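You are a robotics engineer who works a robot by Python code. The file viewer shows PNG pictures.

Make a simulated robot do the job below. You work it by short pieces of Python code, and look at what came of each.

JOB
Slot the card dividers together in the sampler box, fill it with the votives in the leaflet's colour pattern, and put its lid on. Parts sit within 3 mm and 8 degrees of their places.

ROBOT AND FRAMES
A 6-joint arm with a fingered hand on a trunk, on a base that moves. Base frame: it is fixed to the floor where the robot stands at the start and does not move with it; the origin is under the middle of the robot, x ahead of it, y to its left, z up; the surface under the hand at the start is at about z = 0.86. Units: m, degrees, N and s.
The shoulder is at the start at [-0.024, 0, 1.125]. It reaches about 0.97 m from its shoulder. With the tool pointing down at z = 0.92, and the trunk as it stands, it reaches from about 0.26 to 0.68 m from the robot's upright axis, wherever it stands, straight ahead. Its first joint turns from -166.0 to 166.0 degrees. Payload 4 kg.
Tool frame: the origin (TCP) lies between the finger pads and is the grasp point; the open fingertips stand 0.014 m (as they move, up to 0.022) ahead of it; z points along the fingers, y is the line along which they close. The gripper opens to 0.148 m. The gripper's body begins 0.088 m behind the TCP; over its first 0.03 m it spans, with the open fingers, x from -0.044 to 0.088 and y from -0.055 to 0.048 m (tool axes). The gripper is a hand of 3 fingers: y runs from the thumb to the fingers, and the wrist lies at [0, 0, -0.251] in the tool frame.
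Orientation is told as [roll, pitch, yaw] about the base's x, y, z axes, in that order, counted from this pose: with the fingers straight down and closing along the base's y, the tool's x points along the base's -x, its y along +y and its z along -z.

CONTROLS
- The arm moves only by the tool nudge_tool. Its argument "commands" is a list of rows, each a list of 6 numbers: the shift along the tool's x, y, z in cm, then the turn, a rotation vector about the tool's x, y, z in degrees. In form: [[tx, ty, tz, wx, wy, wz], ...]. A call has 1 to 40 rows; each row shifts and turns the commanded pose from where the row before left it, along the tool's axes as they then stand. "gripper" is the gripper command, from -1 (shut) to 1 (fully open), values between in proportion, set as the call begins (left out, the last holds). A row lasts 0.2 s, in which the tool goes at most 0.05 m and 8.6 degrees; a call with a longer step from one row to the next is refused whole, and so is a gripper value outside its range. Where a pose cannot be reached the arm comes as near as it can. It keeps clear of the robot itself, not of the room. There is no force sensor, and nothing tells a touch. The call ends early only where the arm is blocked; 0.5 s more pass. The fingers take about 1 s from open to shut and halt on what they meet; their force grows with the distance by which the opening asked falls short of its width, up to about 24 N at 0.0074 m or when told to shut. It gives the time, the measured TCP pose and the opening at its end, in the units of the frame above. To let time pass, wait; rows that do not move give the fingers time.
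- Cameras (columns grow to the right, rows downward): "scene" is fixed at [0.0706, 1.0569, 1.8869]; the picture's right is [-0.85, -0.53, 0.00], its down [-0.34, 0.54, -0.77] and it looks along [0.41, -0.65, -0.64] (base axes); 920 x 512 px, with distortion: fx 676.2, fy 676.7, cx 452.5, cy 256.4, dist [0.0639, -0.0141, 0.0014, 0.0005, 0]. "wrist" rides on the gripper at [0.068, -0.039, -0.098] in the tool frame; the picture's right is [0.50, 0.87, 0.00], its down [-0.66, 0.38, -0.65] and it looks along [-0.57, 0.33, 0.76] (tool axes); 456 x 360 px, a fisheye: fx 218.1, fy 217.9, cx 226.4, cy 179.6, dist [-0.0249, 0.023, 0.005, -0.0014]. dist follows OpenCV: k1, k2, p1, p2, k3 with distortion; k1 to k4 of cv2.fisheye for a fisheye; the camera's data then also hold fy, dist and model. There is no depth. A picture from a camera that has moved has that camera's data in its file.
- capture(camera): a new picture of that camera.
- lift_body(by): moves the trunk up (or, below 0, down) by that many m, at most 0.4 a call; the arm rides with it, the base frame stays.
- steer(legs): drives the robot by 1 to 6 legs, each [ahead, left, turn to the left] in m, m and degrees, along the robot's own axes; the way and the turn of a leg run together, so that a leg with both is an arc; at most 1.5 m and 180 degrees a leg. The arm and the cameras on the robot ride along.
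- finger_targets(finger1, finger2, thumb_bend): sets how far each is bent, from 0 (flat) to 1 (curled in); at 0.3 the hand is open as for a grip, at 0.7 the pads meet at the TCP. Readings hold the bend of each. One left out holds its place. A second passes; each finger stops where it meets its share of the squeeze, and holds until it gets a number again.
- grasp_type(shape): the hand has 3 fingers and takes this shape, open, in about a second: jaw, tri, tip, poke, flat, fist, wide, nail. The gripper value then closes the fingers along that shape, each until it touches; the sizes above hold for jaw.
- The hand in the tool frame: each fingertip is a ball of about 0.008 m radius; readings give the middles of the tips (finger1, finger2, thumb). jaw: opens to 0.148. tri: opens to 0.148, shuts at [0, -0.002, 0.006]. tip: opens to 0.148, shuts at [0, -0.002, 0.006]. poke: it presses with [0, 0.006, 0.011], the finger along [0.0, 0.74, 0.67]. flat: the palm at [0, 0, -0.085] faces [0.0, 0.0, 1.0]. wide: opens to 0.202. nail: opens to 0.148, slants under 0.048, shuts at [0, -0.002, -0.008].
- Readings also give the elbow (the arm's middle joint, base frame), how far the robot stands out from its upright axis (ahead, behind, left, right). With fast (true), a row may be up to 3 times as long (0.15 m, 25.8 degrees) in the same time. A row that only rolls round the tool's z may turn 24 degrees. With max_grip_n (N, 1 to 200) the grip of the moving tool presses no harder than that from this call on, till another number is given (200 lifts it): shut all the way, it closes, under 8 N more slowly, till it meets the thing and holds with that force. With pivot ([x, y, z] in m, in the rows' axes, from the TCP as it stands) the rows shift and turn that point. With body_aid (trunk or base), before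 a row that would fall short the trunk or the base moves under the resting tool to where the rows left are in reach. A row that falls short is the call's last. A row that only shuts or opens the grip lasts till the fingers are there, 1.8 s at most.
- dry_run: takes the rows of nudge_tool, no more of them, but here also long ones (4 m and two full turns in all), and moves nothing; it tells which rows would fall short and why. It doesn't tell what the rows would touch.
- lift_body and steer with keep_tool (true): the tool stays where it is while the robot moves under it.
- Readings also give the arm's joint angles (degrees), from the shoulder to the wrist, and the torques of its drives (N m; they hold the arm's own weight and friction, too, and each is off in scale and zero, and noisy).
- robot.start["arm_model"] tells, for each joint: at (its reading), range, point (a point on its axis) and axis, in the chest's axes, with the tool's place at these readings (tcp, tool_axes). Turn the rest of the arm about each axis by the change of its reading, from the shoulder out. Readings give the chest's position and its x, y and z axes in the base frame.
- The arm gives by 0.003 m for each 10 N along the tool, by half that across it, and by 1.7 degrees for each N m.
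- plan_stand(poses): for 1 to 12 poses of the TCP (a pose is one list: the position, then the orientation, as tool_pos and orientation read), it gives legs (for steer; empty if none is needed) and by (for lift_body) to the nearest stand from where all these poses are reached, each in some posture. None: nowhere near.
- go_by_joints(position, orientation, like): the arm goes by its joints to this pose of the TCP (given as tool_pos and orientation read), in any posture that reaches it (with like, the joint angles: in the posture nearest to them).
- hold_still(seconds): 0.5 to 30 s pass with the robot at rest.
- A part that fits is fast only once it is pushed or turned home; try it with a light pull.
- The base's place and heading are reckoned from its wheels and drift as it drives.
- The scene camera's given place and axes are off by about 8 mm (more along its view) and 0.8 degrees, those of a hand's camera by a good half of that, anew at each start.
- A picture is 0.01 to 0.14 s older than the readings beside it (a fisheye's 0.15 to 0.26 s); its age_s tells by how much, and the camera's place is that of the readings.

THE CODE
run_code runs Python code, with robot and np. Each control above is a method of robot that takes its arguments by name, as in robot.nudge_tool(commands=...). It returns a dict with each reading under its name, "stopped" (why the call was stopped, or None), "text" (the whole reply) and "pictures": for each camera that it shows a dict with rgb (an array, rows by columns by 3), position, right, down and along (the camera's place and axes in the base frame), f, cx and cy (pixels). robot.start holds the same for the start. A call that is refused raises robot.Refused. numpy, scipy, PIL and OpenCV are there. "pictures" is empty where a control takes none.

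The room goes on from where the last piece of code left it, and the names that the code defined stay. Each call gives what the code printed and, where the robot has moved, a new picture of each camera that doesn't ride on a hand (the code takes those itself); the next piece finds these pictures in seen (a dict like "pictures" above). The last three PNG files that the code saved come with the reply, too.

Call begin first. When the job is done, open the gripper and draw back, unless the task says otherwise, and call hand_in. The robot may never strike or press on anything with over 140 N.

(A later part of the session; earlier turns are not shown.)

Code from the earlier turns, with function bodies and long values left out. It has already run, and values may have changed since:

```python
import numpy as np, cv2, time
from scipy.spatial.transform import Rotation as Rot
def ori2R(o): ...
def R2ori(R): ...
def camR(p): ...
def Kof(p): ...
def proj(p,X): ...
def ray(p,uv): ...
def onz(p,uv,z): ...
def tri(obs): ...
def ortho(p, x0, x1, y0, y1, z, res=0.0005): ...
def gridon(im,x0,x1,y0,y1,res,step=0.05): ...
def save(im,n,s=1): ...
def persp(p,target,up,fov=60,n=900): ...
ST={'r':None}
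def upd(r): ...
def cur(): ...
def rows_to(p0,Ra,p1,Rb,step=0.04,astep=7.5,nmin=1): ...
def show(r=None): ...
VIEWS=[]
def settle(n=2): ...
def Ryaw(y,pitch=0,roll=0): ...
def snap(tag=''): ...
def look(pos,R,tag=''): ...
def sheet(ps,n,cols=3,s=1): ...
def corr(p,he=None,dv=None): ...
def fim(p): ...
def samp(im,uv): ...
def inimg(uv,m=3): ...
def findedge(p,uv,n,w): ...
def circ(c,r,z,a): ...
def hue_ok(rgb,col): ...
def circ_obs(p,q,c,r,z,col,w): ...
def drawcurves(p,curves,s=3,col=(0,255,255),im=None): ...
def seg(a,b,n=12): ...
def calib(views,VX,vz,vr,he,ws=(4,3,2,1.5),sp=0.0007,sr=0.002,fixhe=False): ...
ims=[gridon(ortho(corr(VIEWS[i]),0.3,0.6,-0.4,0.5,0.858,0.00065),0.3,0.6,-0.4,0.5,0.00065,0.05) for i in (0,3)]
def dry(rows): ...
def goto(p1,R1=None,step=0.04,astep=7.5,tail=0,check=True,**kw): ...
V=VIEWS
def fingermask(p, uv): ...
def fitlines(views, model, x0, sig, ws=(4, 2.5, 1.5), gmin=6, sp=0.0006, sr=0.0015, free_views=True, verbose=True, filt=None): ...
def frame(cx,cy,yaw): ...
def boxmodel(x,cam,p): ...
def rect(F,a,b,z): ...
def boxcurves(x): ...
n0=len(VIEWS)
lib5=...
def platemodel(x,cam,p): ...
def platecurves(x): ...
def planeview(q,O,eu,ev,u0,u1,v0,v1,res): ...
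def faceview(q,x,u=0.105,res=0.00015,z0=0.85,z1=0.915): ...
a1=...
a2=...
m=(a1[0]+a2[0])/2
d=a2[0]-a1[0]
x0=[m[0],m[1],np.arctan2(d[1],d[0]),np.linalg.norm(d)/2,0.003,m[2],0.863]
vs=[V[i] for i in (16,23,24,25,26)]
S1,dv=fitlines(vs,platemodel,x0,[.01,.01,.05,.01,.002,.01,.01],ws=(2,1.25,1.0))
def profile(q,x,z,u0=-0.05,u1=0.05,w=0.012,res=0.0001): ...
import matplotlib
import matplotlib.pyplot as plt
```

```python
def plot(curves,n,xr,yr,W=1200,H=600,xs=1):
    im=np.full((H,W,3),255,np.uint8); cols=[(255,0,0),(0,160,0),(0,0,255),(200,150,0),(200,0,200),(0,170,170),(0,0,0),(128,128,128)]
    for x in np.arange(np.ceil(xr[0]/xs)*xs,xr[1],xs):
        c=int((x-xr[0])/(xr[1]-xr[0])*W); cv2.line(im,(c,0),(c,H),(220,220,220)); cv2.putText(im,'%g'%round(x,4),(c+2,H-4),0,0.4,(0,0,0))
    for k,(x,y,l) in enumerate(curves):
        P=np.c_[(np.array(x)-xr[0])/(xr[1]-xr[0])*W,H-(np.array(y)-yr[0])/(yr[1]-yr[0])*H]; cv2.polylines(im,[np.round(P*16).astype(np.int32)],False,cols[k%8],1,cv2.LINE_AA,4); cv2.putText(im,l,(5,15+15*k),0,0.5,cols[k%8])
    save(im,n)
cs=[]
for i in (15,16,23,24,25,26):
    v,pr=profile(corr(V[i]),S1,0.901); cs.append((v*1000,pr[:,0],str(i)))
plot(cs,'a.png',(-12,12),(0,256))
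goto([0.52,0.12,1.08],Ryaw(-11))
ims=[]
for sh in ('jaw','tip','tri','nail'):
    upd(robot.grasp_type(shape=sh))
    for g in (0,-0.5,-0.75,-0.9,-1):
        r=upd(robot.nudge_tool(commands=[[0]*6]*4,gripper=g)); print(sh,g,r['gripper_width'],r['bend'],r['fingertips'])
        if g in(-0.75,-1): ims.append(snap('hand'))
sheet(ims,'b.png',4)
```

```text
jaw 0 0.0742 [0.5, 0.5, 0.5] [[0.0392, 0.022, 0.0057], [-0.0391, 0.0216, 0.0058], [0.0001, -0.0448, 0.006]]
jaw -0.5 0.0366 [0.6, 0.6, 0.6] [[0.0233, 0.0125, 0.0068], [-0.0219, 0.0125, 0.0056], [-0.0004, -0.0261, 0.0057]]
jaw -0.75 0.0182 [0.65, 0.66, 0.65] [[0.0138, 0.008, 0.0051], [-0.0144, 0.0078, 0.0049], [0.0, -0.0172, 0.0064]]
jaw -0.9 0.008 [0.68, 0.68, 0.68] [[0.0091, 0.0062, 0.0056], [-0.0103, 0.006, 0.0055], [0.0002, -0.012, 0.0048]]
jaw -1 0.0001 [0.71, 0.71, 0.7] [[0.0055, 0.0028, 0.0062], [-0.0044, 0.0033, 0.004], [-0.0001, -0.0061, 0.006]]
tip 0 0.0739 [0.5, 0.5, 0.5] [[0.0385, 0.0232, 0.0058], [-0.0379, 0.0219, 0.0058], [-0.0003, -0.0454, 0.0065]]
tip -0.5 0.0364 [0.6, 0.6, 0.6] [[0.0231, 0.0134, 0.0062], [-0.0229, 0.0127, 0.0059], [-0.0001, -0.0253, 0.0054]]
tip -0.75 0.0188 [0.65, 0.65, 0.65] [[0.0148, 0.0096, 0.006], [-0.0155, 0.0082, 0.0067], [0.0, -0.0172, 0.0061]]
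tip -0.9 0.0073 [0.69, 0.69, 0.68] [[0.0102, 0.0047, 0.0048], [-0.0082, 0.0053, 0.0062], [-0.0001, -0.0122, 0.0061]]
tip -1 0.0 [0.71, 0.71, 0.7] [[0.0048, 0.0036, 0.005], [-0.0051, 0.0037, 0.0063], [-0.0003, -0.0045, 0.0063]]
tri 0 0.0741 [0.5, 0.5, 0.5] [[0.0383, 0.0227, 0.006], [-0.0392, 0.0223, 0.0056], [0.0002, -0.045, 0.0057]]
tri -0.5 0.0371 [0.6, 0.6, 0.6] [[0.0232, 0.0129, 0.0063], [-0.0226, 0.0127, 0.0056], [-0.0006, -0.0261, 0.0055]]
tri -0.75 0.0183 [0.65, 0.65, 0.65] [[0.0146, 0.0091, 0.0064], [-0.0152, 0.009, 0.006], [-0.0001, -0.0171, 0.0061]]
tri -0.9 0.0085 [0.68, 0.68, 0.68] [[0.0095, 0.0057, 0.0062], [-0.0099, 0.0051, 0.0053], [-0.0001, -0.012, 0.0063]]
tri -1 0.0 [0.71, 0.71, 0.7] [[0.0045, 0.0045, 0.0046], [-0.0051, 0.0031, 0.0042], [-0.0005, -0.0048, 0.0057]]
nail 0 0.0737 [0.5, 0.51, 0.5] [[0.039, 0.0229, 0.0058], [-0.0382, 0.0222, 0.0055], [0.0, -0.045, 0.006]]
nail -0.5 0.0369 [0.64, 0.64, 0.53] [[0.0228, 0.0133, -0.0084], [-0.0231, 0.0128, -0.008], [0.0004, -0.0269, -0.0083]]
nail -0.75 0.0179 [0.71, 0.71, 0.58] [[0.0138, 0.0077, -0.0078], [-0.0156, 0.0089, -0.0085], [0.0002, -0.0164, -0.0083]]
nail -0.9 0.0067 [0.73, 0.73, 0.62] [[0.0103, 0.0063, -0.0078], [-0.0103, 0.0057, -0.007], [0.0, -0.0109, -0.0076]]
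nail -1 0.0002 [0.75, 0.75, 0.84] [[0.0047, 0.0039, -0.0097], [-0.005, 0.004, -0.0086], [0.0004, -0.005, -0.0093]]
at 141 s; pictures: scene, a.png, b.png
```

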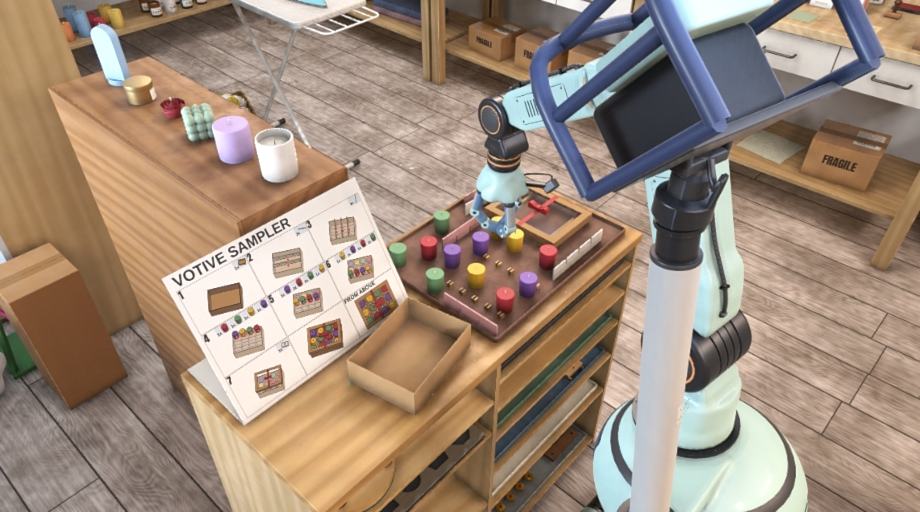

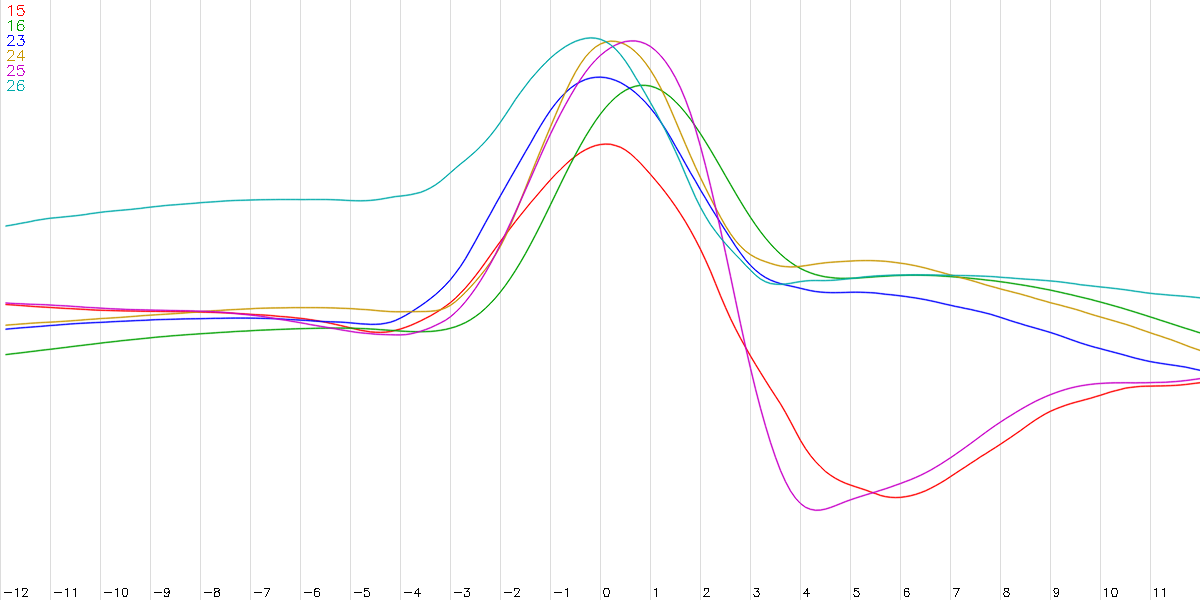

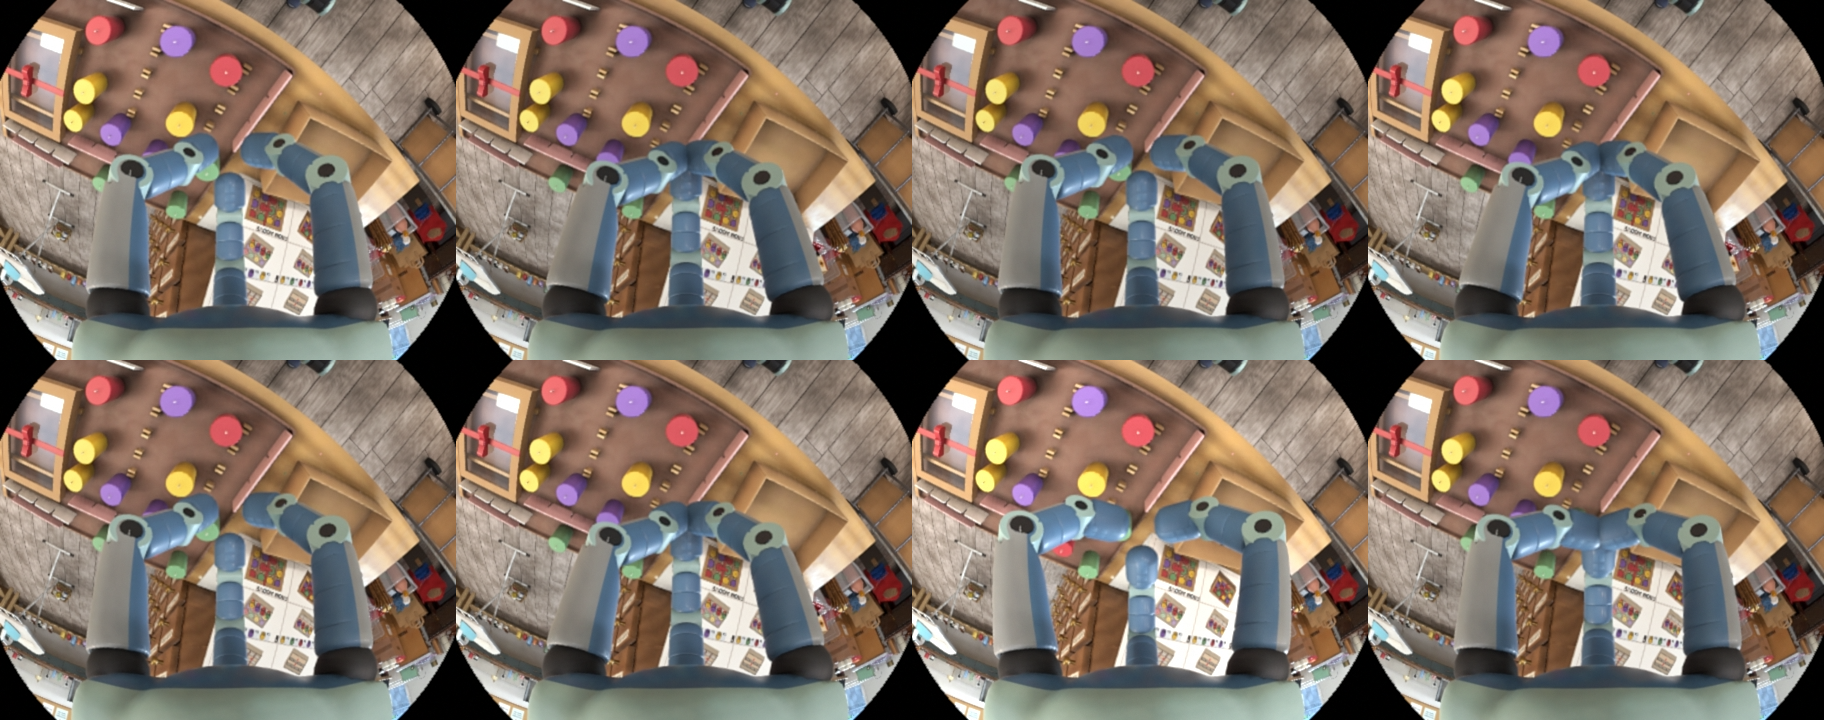

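```python
upd(robot.grasp_type(shape='jaw')); ims=[]; HV={}
def thumbview(p,xoff=0.0):
    q=corr(p); R=p['tR']
    im=planeview(q,p['tp']+R[:,0]*xoff,-R[:,1],-R[:,2],-0.02,0.09,-0.03,0.10,0.0002).copy()
    for a in np.arange(-0.02,0.09,0.01):
        c=int(round((a+0.02)/0.0002)); cv2.line(im,(c,0),(c,im.shape[0]),(255,255,0),1); cv2.putText(im,'%d'%round(a*1000),(c+2,12),0,0.4,(255,0,0))
    for a in np.arange(-0.03,0.1,0.01):
        r=int(round((0.1-a)/0.0002)); cv2.line(im,(0,r),(im.shape[1],r),(255,255,0),1); cv2.putText(im,'%d'%round(a*1000),(2,r-2),0,0.4,(255,0,0))
    t=p['tips'][2]; cv2.circle(im,(int((-t[1]+0.02)/0.0002),int((0.1+t[2])/0.0002)),40,(255,0,0),1)
    return im
for g in (-0.3,-0.47,-0.87):
    r=upd(robot.nudge_tool(commands=[[0]*6]*5,gripper=g)); upd(robot.hold_still(seconds=0.5)); p=snap('hand'); HV[g]=p; ims.append(thumbview(p)); print(r['gripper_width'],r['fingertips'])
sheet(ims,'a.png',3); save(p['rgb'],'b.png',3)
s=robot.capture(camera='scene')['pictures']['scene']; save(s['rgb'][140:260,440:570],'c.png',8)
```

```text
0.0514 [[0.029, 0.0164, 0.0048], [-0.029, 0.0171, 0.0063], [0.0003, -0.0337, 0.0057]]
0.0387 [[0.0237, 0.014, 0.0057], [-0.0245, 0.0136, 0.0061], [0.0003, -0.027, 0.0065]]
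0.0085 [[0.0111, 0.0068, 0.0053], [-0.0105, 0.0057, 0.0061], [0.0002, -0.0133, 0.0058]]
at 149 s; pictures: scene, a.png, b.png, c.png
```

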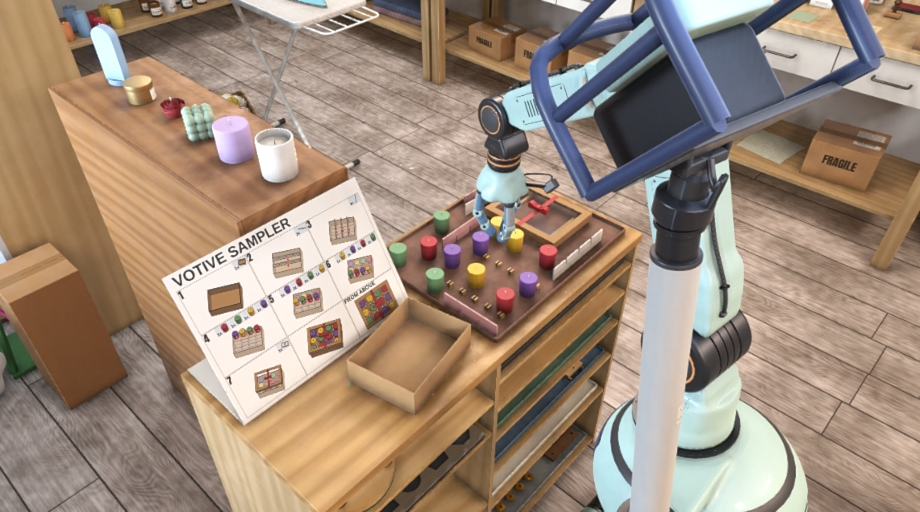

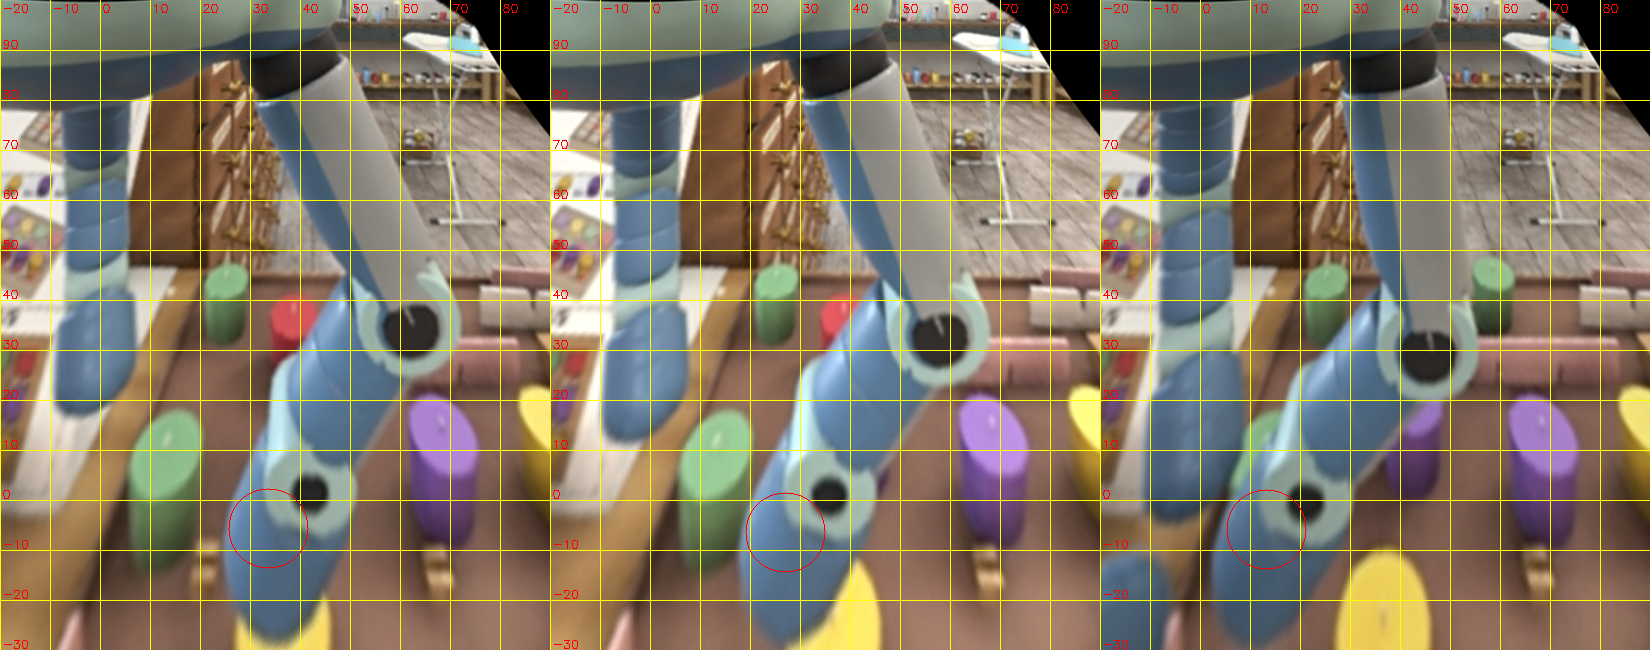

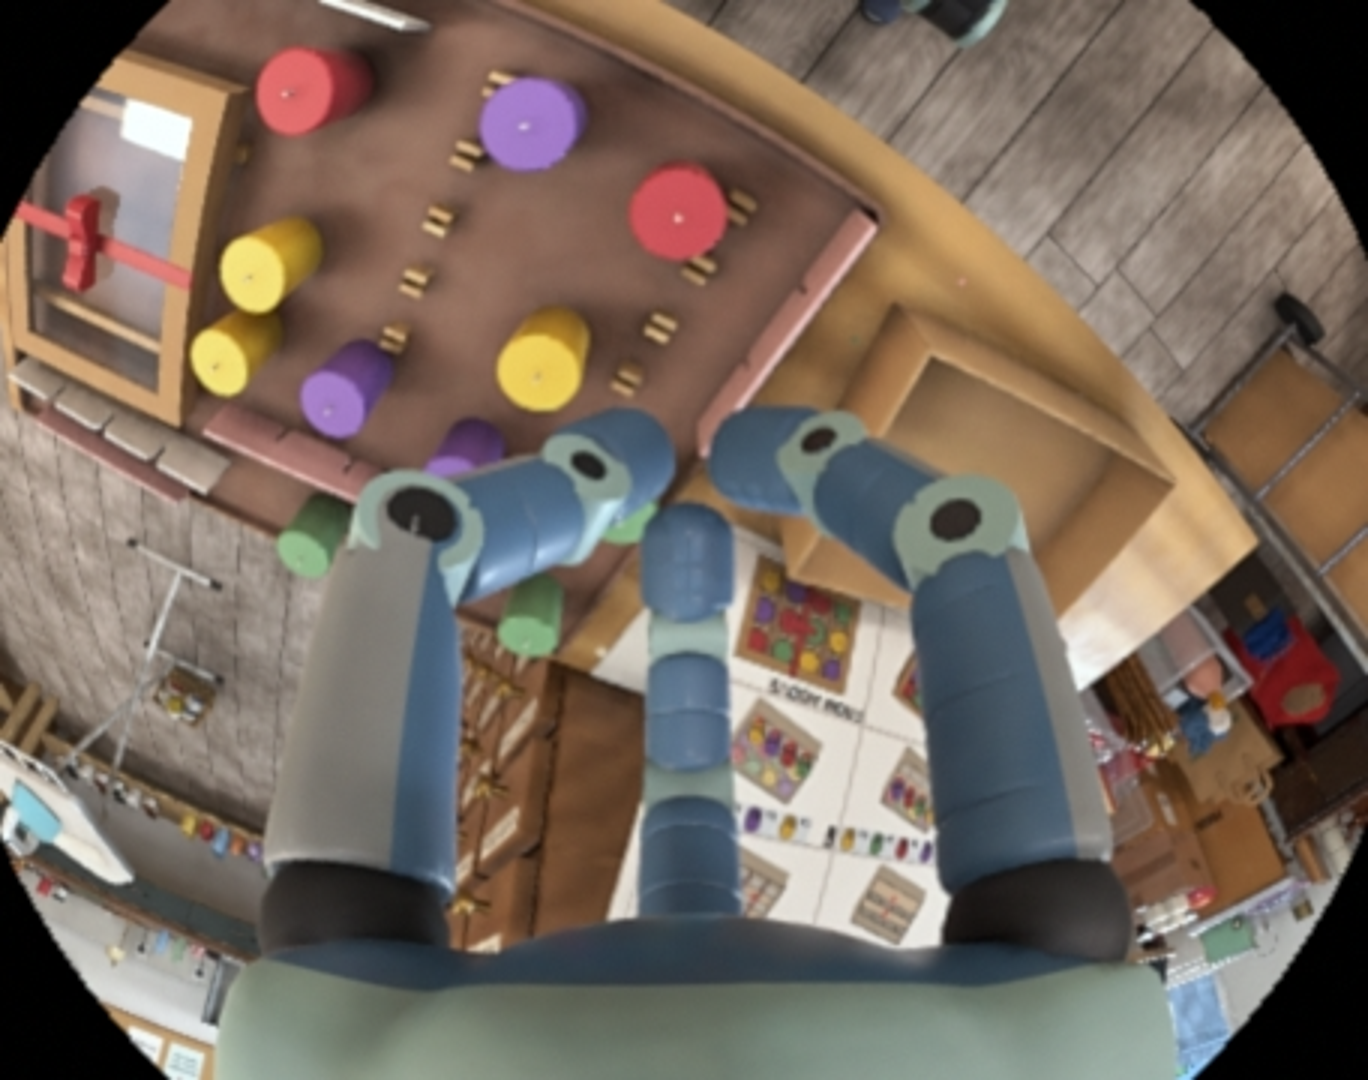

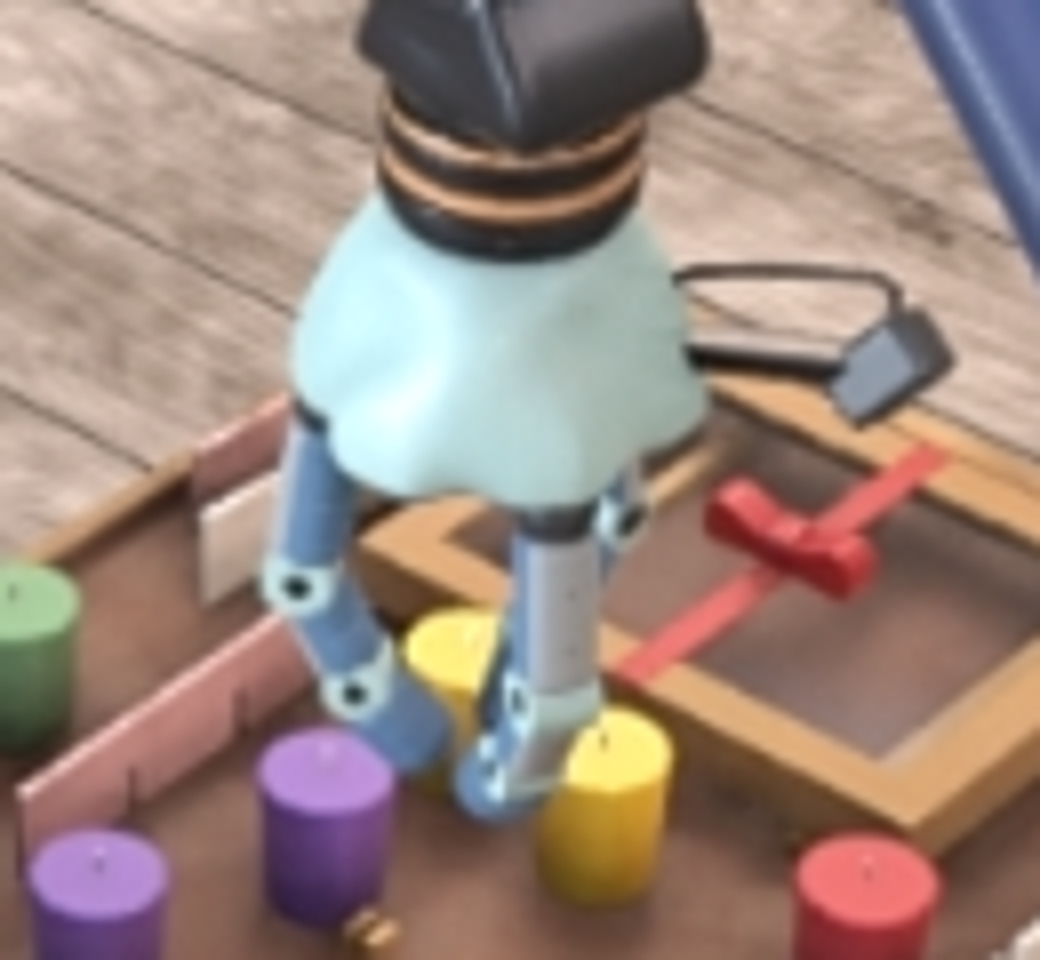

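```python
def ns(b=None):
    b=ST['r']['robot x, y, heading'] if b is None else b; a=np.radians(11.2)
    return b[0]*np.cos(a)-b[1]*np.sin(a), b[0]*np.sin(a)+b[1]*np.cos(a), b[2]
upd(robot.finger_targets(finger1=0.0,finger2=0.0,thumb_bend=0.0))
goto([0.55,0.18,1.08],Ryaw(-41))
upd(robot.steer(legs=[[0,-0.25,0]])); print(ns())
upd(robot.steer(legs=[[0.10-ns()[0],0,-11.2-ns()[2]]])); print(ns()); show()
n0=len(VIEWS)
look(np.array([0.50,-0.10,1.02]),Ryaw(-41),'C')
look(np.array([0.46,-0.13,0.985]),Ryaw(-131),'C')
look(np.array([0.47,-0.12,0.985]),Ryaw(-221),'C')
look(np.array([0.68,-0.17,1.0]),Ryaw(-221),'C')
look(np.array([0.68,-0.17,0.985]),Ryaw(-131),'C')
look(np.array([0.66,-0.17,0.985]),Ryaw(-41),'C')
sheet(VIEWS[n0:],'a.png',2,2)
```

```text
(np.float64(0.08580954768506092), np.float64(0.035136327726233055), -11.4)
(np.float64(0.09685158071056307), np.float64(0.03548776287490221), -11.0)
t 155.8 pos [0.5139, -0.063, 1.0794] ori [-0.2, 0.1, -40.7] w 0.1785 bend [0.03, 0.04, 0.01] q [-0.3, 6.9, 0.0, 107.1, -0.2, 58.6, -59.9]
38 C err mm [-1.9 -0.5  1.1] deg [-0.1  0.2  0.3] q [5.2, 10.7, 0.0, 112.9, 0.7, 49.0, -65.9]
39 C err mm [ 1.7  0.2 -1.8] deg [ 0.2 -0.1 -0.6] q [10.8, 11.0, 0.0, 120.2, 2.5, 41.3, 17.8]
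40 C err mm [-0.9 -0.8  0.4] deg [0.1 0.1 0.2] q [9.0, 11.4, 0.0, 119.4, 1.8, 41.8, 109.5]
41 C err mm [ 2.2  0.3 -0.1] deg [ 0.1 -0.3  0. ] q [6.6, 39.5, 0.0, 66.4, 1.0, 66.3, 112.8]
42 C err mm [-3.1  0.9  2.1] deg [-0.3  0.1  0. ] q [6.5, 39.8, 0.0, 68.4, 0.6, 64.3, 23.2]
43 C err mm [ 2.  -0.2 -0.9] deg [ 0.1  0.  -0.3] q [7.3, 37.5, 0.0, 73.1, 1.2, 62.0, -67.5]
at 174 s; pictures: scene
```

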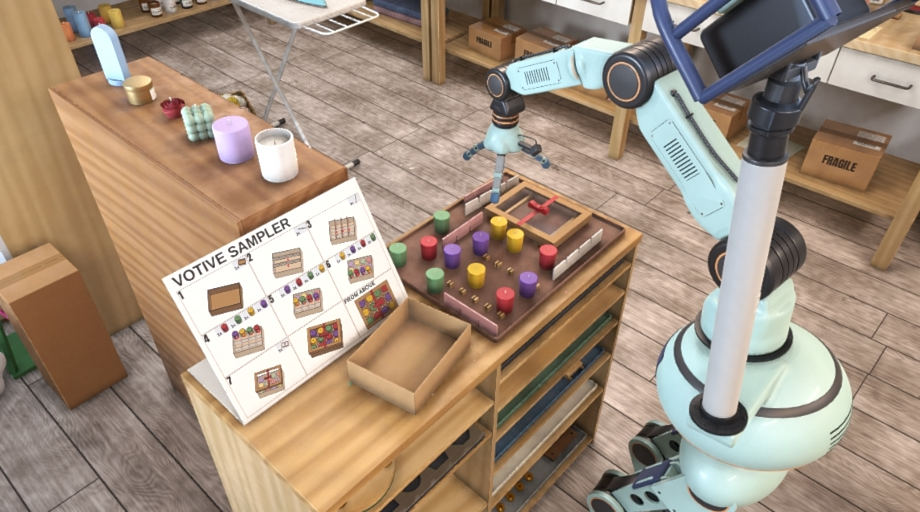

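View /workdir/runs/start0/a.png

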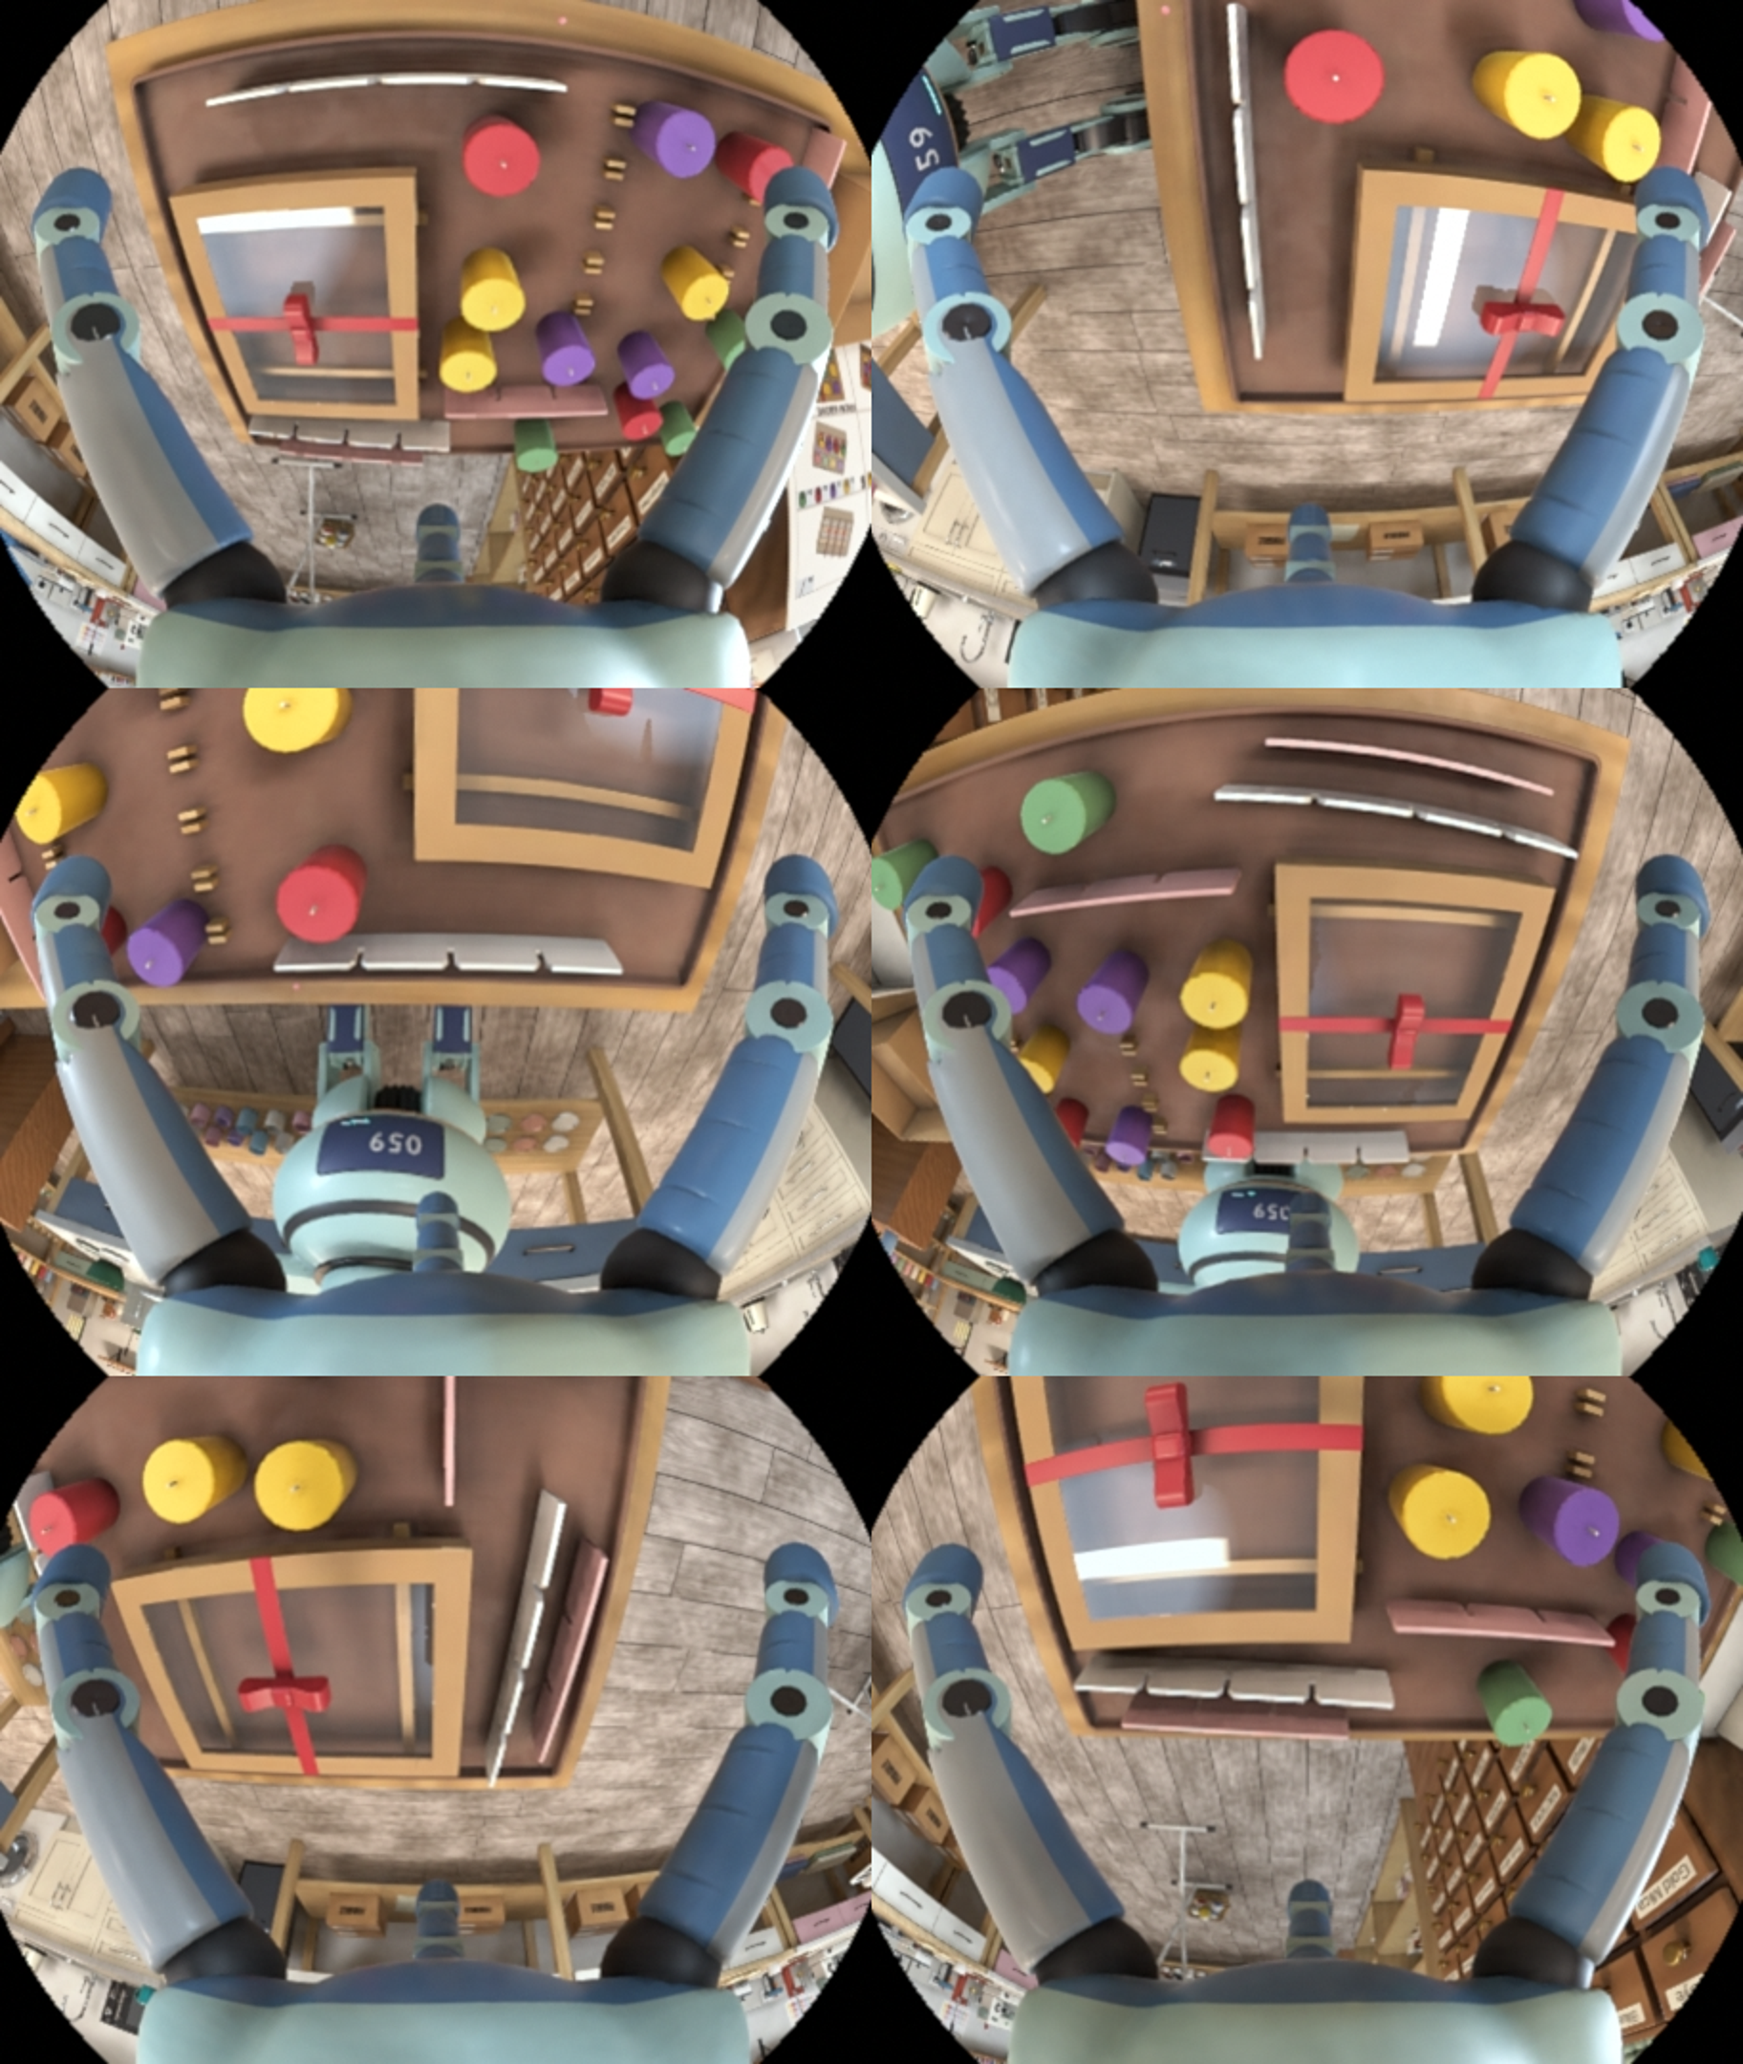

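```python
k=1824/1764/2
def px(i,u,v):
    j=i-38; return (corr(V[i]),(u*k-456*(j%2)-0.25,v*k-360*(j//2)-0.25))
def initplate(e1,e2):
    a=tri(e1); b=tri(e2); print(a,b); m=(a[0]+b[0])/2; d=b[0]-a[0]
    return np.array([m[0],m[1],np.arctan2(d[1],d[0]),np.linalg.norm(d)/2,0.003,m[2],0.863])
xL1=initplate([px(38,209,104),px(39,1274,362),px(40,630,982)],[px(38,573,89),px(39,1249,5),px(40,277,981)])
xL2=initplate([px(41,1596,865),px(42,497,1803),px(43,1088,1708)],[px(41,1230,805),px(42,569,1523),px(43,1410,1726)])
xS3=initplate([px(41,1571,802),px(42,548,1783),px(43,1136,1746)],[px(41,1281,751),px(42,612,1574),px(43,1365,1757)])
xS2=initplate([px(41,1249,903),px(42,455,1523),px(43,1410,1648)],[px(41,1023,924),px(43,1634,1663)])
sg=[.01,.01,.05,.01,.0001,.01,.003]
L1,dv1=fitlines([V[i] for i in (38,39,40)],platemodel,xL1,sg,ws=(2,1.25,1.0)); print(L1,np.degrees(L1[2]))
L2,dv2=fitlines([V[i] for i in (41,42,43)],platemodel,xL2,sg,ws=(2,1.25,1.0)); print(L2,np.degrees(L2[2]))
S3,dv3=fitlines([V[i] for i in (41,42,43)],platemodel,xS3,sg,ws=(2,1.25,1.0)); print(S3,np.degrees(S3[2]))
S2,dv4=fitlines([V[i] for i in (41,42,43)],platemodel,xS2,sg,ws=(2,1.25,1.0)); print(S2,np.degrees(S2[2]))
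sheet([faceview(corr(V[40],None,dv1[2]),L1),faceview(corr(V[43],None,dv2[2]),L2)],'a.png',1)
cv=sum([platecurves(x) for x in (L1,L2,S2,S3)],[])
sheet([drawcurves(corr(V[i]),cv,2) for i in (38,40,41,42)],'b.png',2)
```

```text
(array([ 0.4119, -0.2168,  0.8982]), [[-1.0, 0.3], [0.2, -0.3], [-0.7, -0.0]]) (array([ 0.45  , -0.0253,  0.9011]), [[-0.6, 0.7], [-1.0, -0.9], [0.2, -0.0]])
(array([ 0.6879, -0.3238,  0.8986]), [[-2.2, -1.5], [-0.0, 1.6], [-0.7, -0.4]]) (array([ 0.7409, -0.1371,  0.9005]), [[-1.3, 0.0], [-0.8, -0.6], [-1.5, 0.5]])
(array([ 0.7235, -0.3053,  0.9004]), [[-1.6, -1.0], [-0.6, 0.2], [-1.0, 0.6]]) (array([ 0.7613, -0.1656,  0.8989]), [[-2.0, -0.5], [-1.0, 0.2], [-1.1, 0.3]])
(array([ 0.6896, -0.1322,  0.9003]), [[-1.9, -1.0], [-1.4, 1.4], [-0.6, -0.0]]) (array([0.7171, 0.0115, 0.8998]), [[-0.9, 0.5], [-1.0, -0.4]])
n [24, 53, 57] rms 0.34
[ 0.4306 -0.1206  1.3749  0.099   0.0031  0.8997  0.8647] 78.7756390842446
n [60, 60, 49] rms 0.34
[ 0.7139 -0.2307  1.2903  0.0974  0.003   0.901   0.8665] 73.93021165694837
n [24, 52, 50] rms 0.48
[ 0.7421 -0.235   1.3038  0.0728  0.003   0.9012  0.8644] 74.7016122516354
n [61, 9, 61] rms 0.34
[ 0.7038 -0.0598  1.3802  0.0734  0.003   0.9008  0.8666] 79.07957470511309
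at 174 s; pictures: a.png, b.png
```

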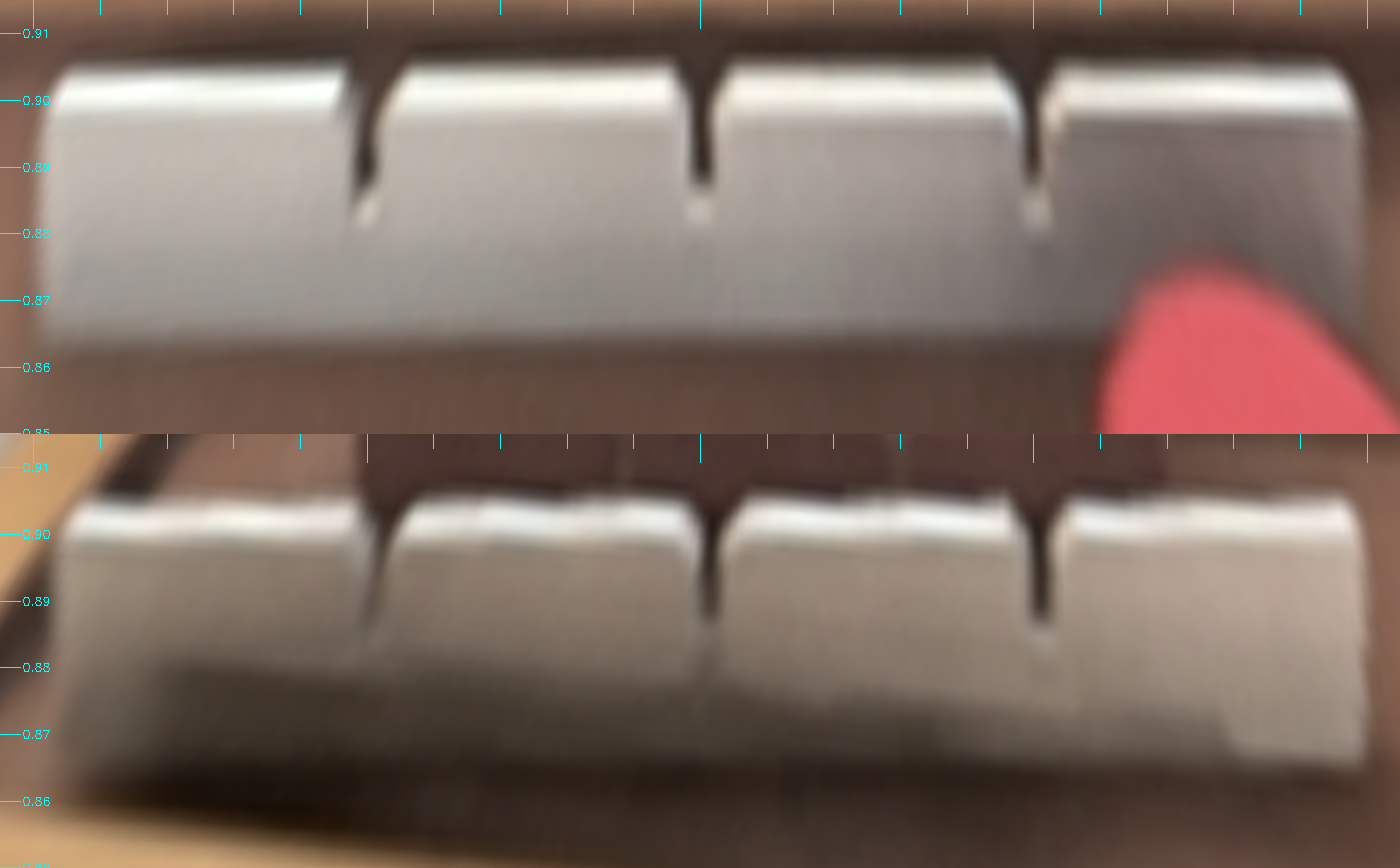

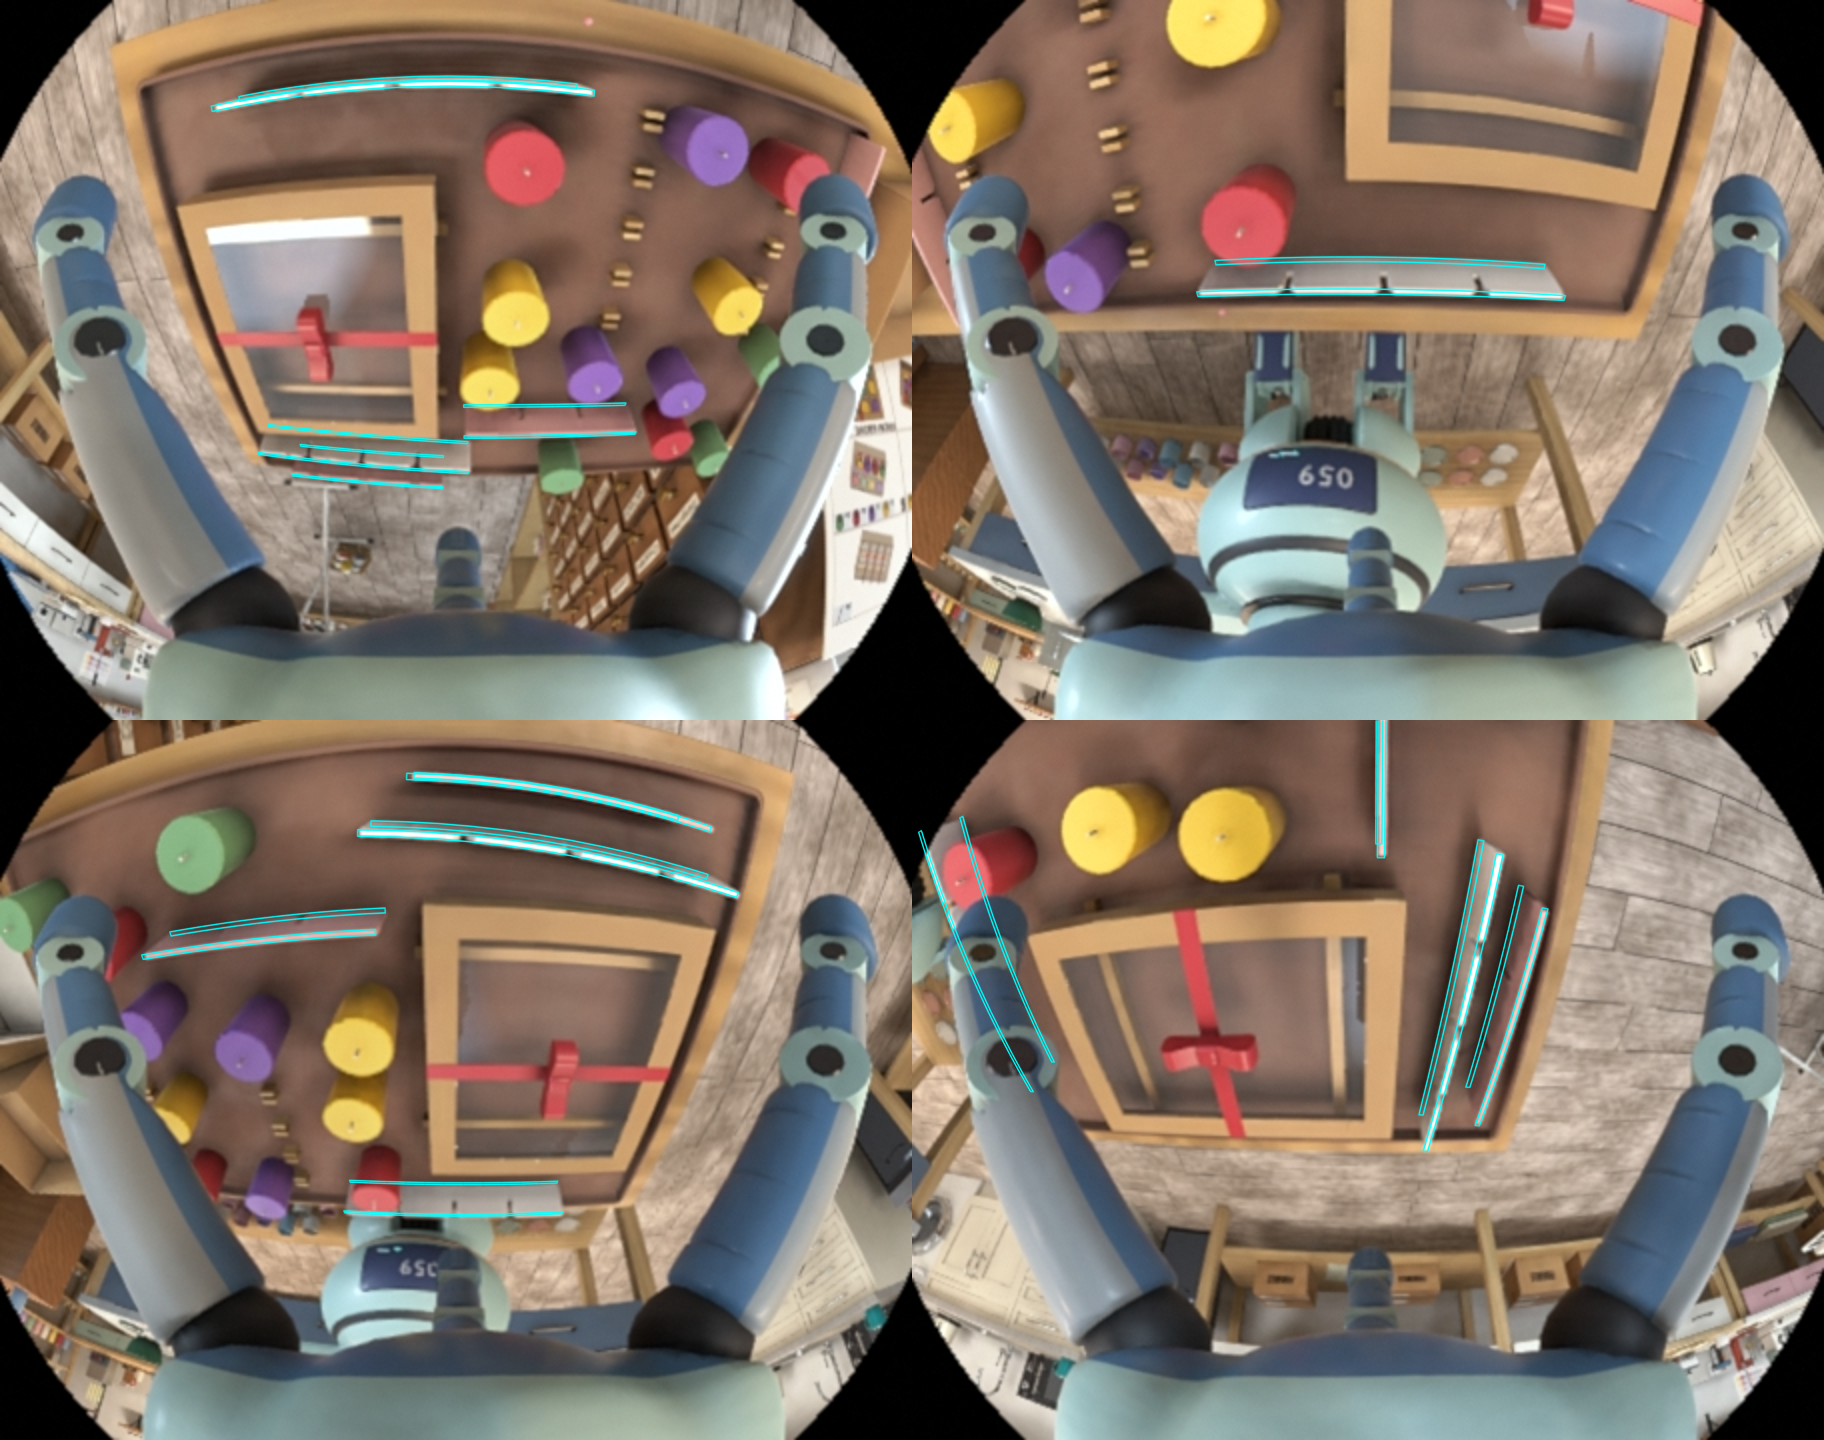

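```python
def err(pos,R):
    p,Ra=cur(); return (p-pos)*1000, np.degrees(Rot.from_matrix(Ra@R.T).as_rotvec())
def nud(d,rv=(0,0,0),n=1,tail=0,**kw):
    p0,Ra=cur(); R1=Rot.from_rotvec(np.radians(rv)).as_matrix()@Ra
    r=upd(robot.nudge_tool(commands=rows_to(p0,Ra,p0+np.array(d),R1,nmin=n)+[[0]*6]*tail,**kw))
    if r['stopped']: raise RuntimeError(r['stopped'])
    return r
goto([0.45,-0.12,1.02],Ryaw(-101)); upd(robot.hold_still(seconds=0.6))
pos,R=cur(); tot=np.zeros(3)
for d in [(1,0,0)]*3+[(-1,0,0)]*3+[(0,.5,0)]*4+[(0,-.5,0)]*4+[(0,0,-2)]*3+[(0,0,-10)]*2+[(0,0,2)]*2:
    tot+=d; nud(np.array(d)/1000); e1=err(pos+tot/1000,R); upd(robot.hold_still(seconds=0.5)); e=err(pos+tot/1000,R); print(d,np.round(e1[0],1),np.round(e[0],1),np.round(e[1],1))
```

```text
(1, 0, 0) [-0.5 -0.4  1.6] [-0.5 -0.4  1.6] [0. 0. 0.]
(1, 0, 0) [0.6 0.  0.5] [0.6 0.  0.5] [0. 0. 0.]
(1, 0, 0) [-0.4  0.   0.5] [-0.4  0.   0.5] [0. 0. 0.]
(-1, 0, 0) [0.6 0.  0.5] [0.6 0.  0.5] [0. 0. 0.]
(-1, 0, 0) [-0.6 -1.1  0.6] [-0.6 -1.1  0.6] [0. 0. 0.]
(-1, 0, 0) [-0.6 -1.3  0.3] [-0.5 -1.3  0.3] [0. 0. 0.]
(0, 0.5, 0) [-0.5 -1.8  0.3] [-0.5 -1.8  0.3] [0. 0. 0.]
(0, 0.5, 0) [-0.5 -0.7  0.8] [-0.5 -0.7  0.7] [0. 0. 0.]
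(0, 0.5, 0) [-0.9  0.1  1.2] [-0.8  0.1  1.3] [0. 0. 0.]
(0, 0.5, 0) [-0.8 -0.4  1.2] [-0.8 -0.4  1.2] [0. 0. 0.]
(0, -0.5, 0) [-0.8  0.1  1.2] [-0.8  0.1  1.2] [0. 0. 0.]
(0, -0.5, 0) [-0.8 -0.6  2.2] [-0.8 -0.6  2.2] [0. 0. 0.]
(0, -0.5, 0) [-0.8 -0.1  2.1] [-0.8 -0.1  2.2] [0. 0. 0.]
(0, -0.5, 0) [-0.5 -1.2  0.7] [ 0.  -0.9  0.4] [0. 0. 0.]
(0, 0, -2) [ 0.6 -0.2  0.3] [ 0.6 -0.2  0.3] [0. 0. 0.]
(0, 0, -2) [0.4 0.3 0.9] [0.3 0.3 0.9] [0. 0. 0.]
(0, 0, -2) [-0.7  0.8  1.1] [-0.8  0.8  1.1] [0. 0. 0.]
(0, 0, -10) [-1.   0.4  2. ] [-1.1  0.7  2.1] [ 0.   0.1 -0. ]
(0, 0, -10) [-2.2 -0.3  1.3] [-2.  -0.3  1.3] [0. 0. 0.]
(0, 0, 2) [-1.  -0.8  1. ] [-0.9 -0.8  0.9] [0. 0. 0.]
(0, 0, 2) [-0.8 -0.6  2.2] [-0.7 -0.7  2.2] [0. 0. 0.]
at 196 s; pictures: scene
```

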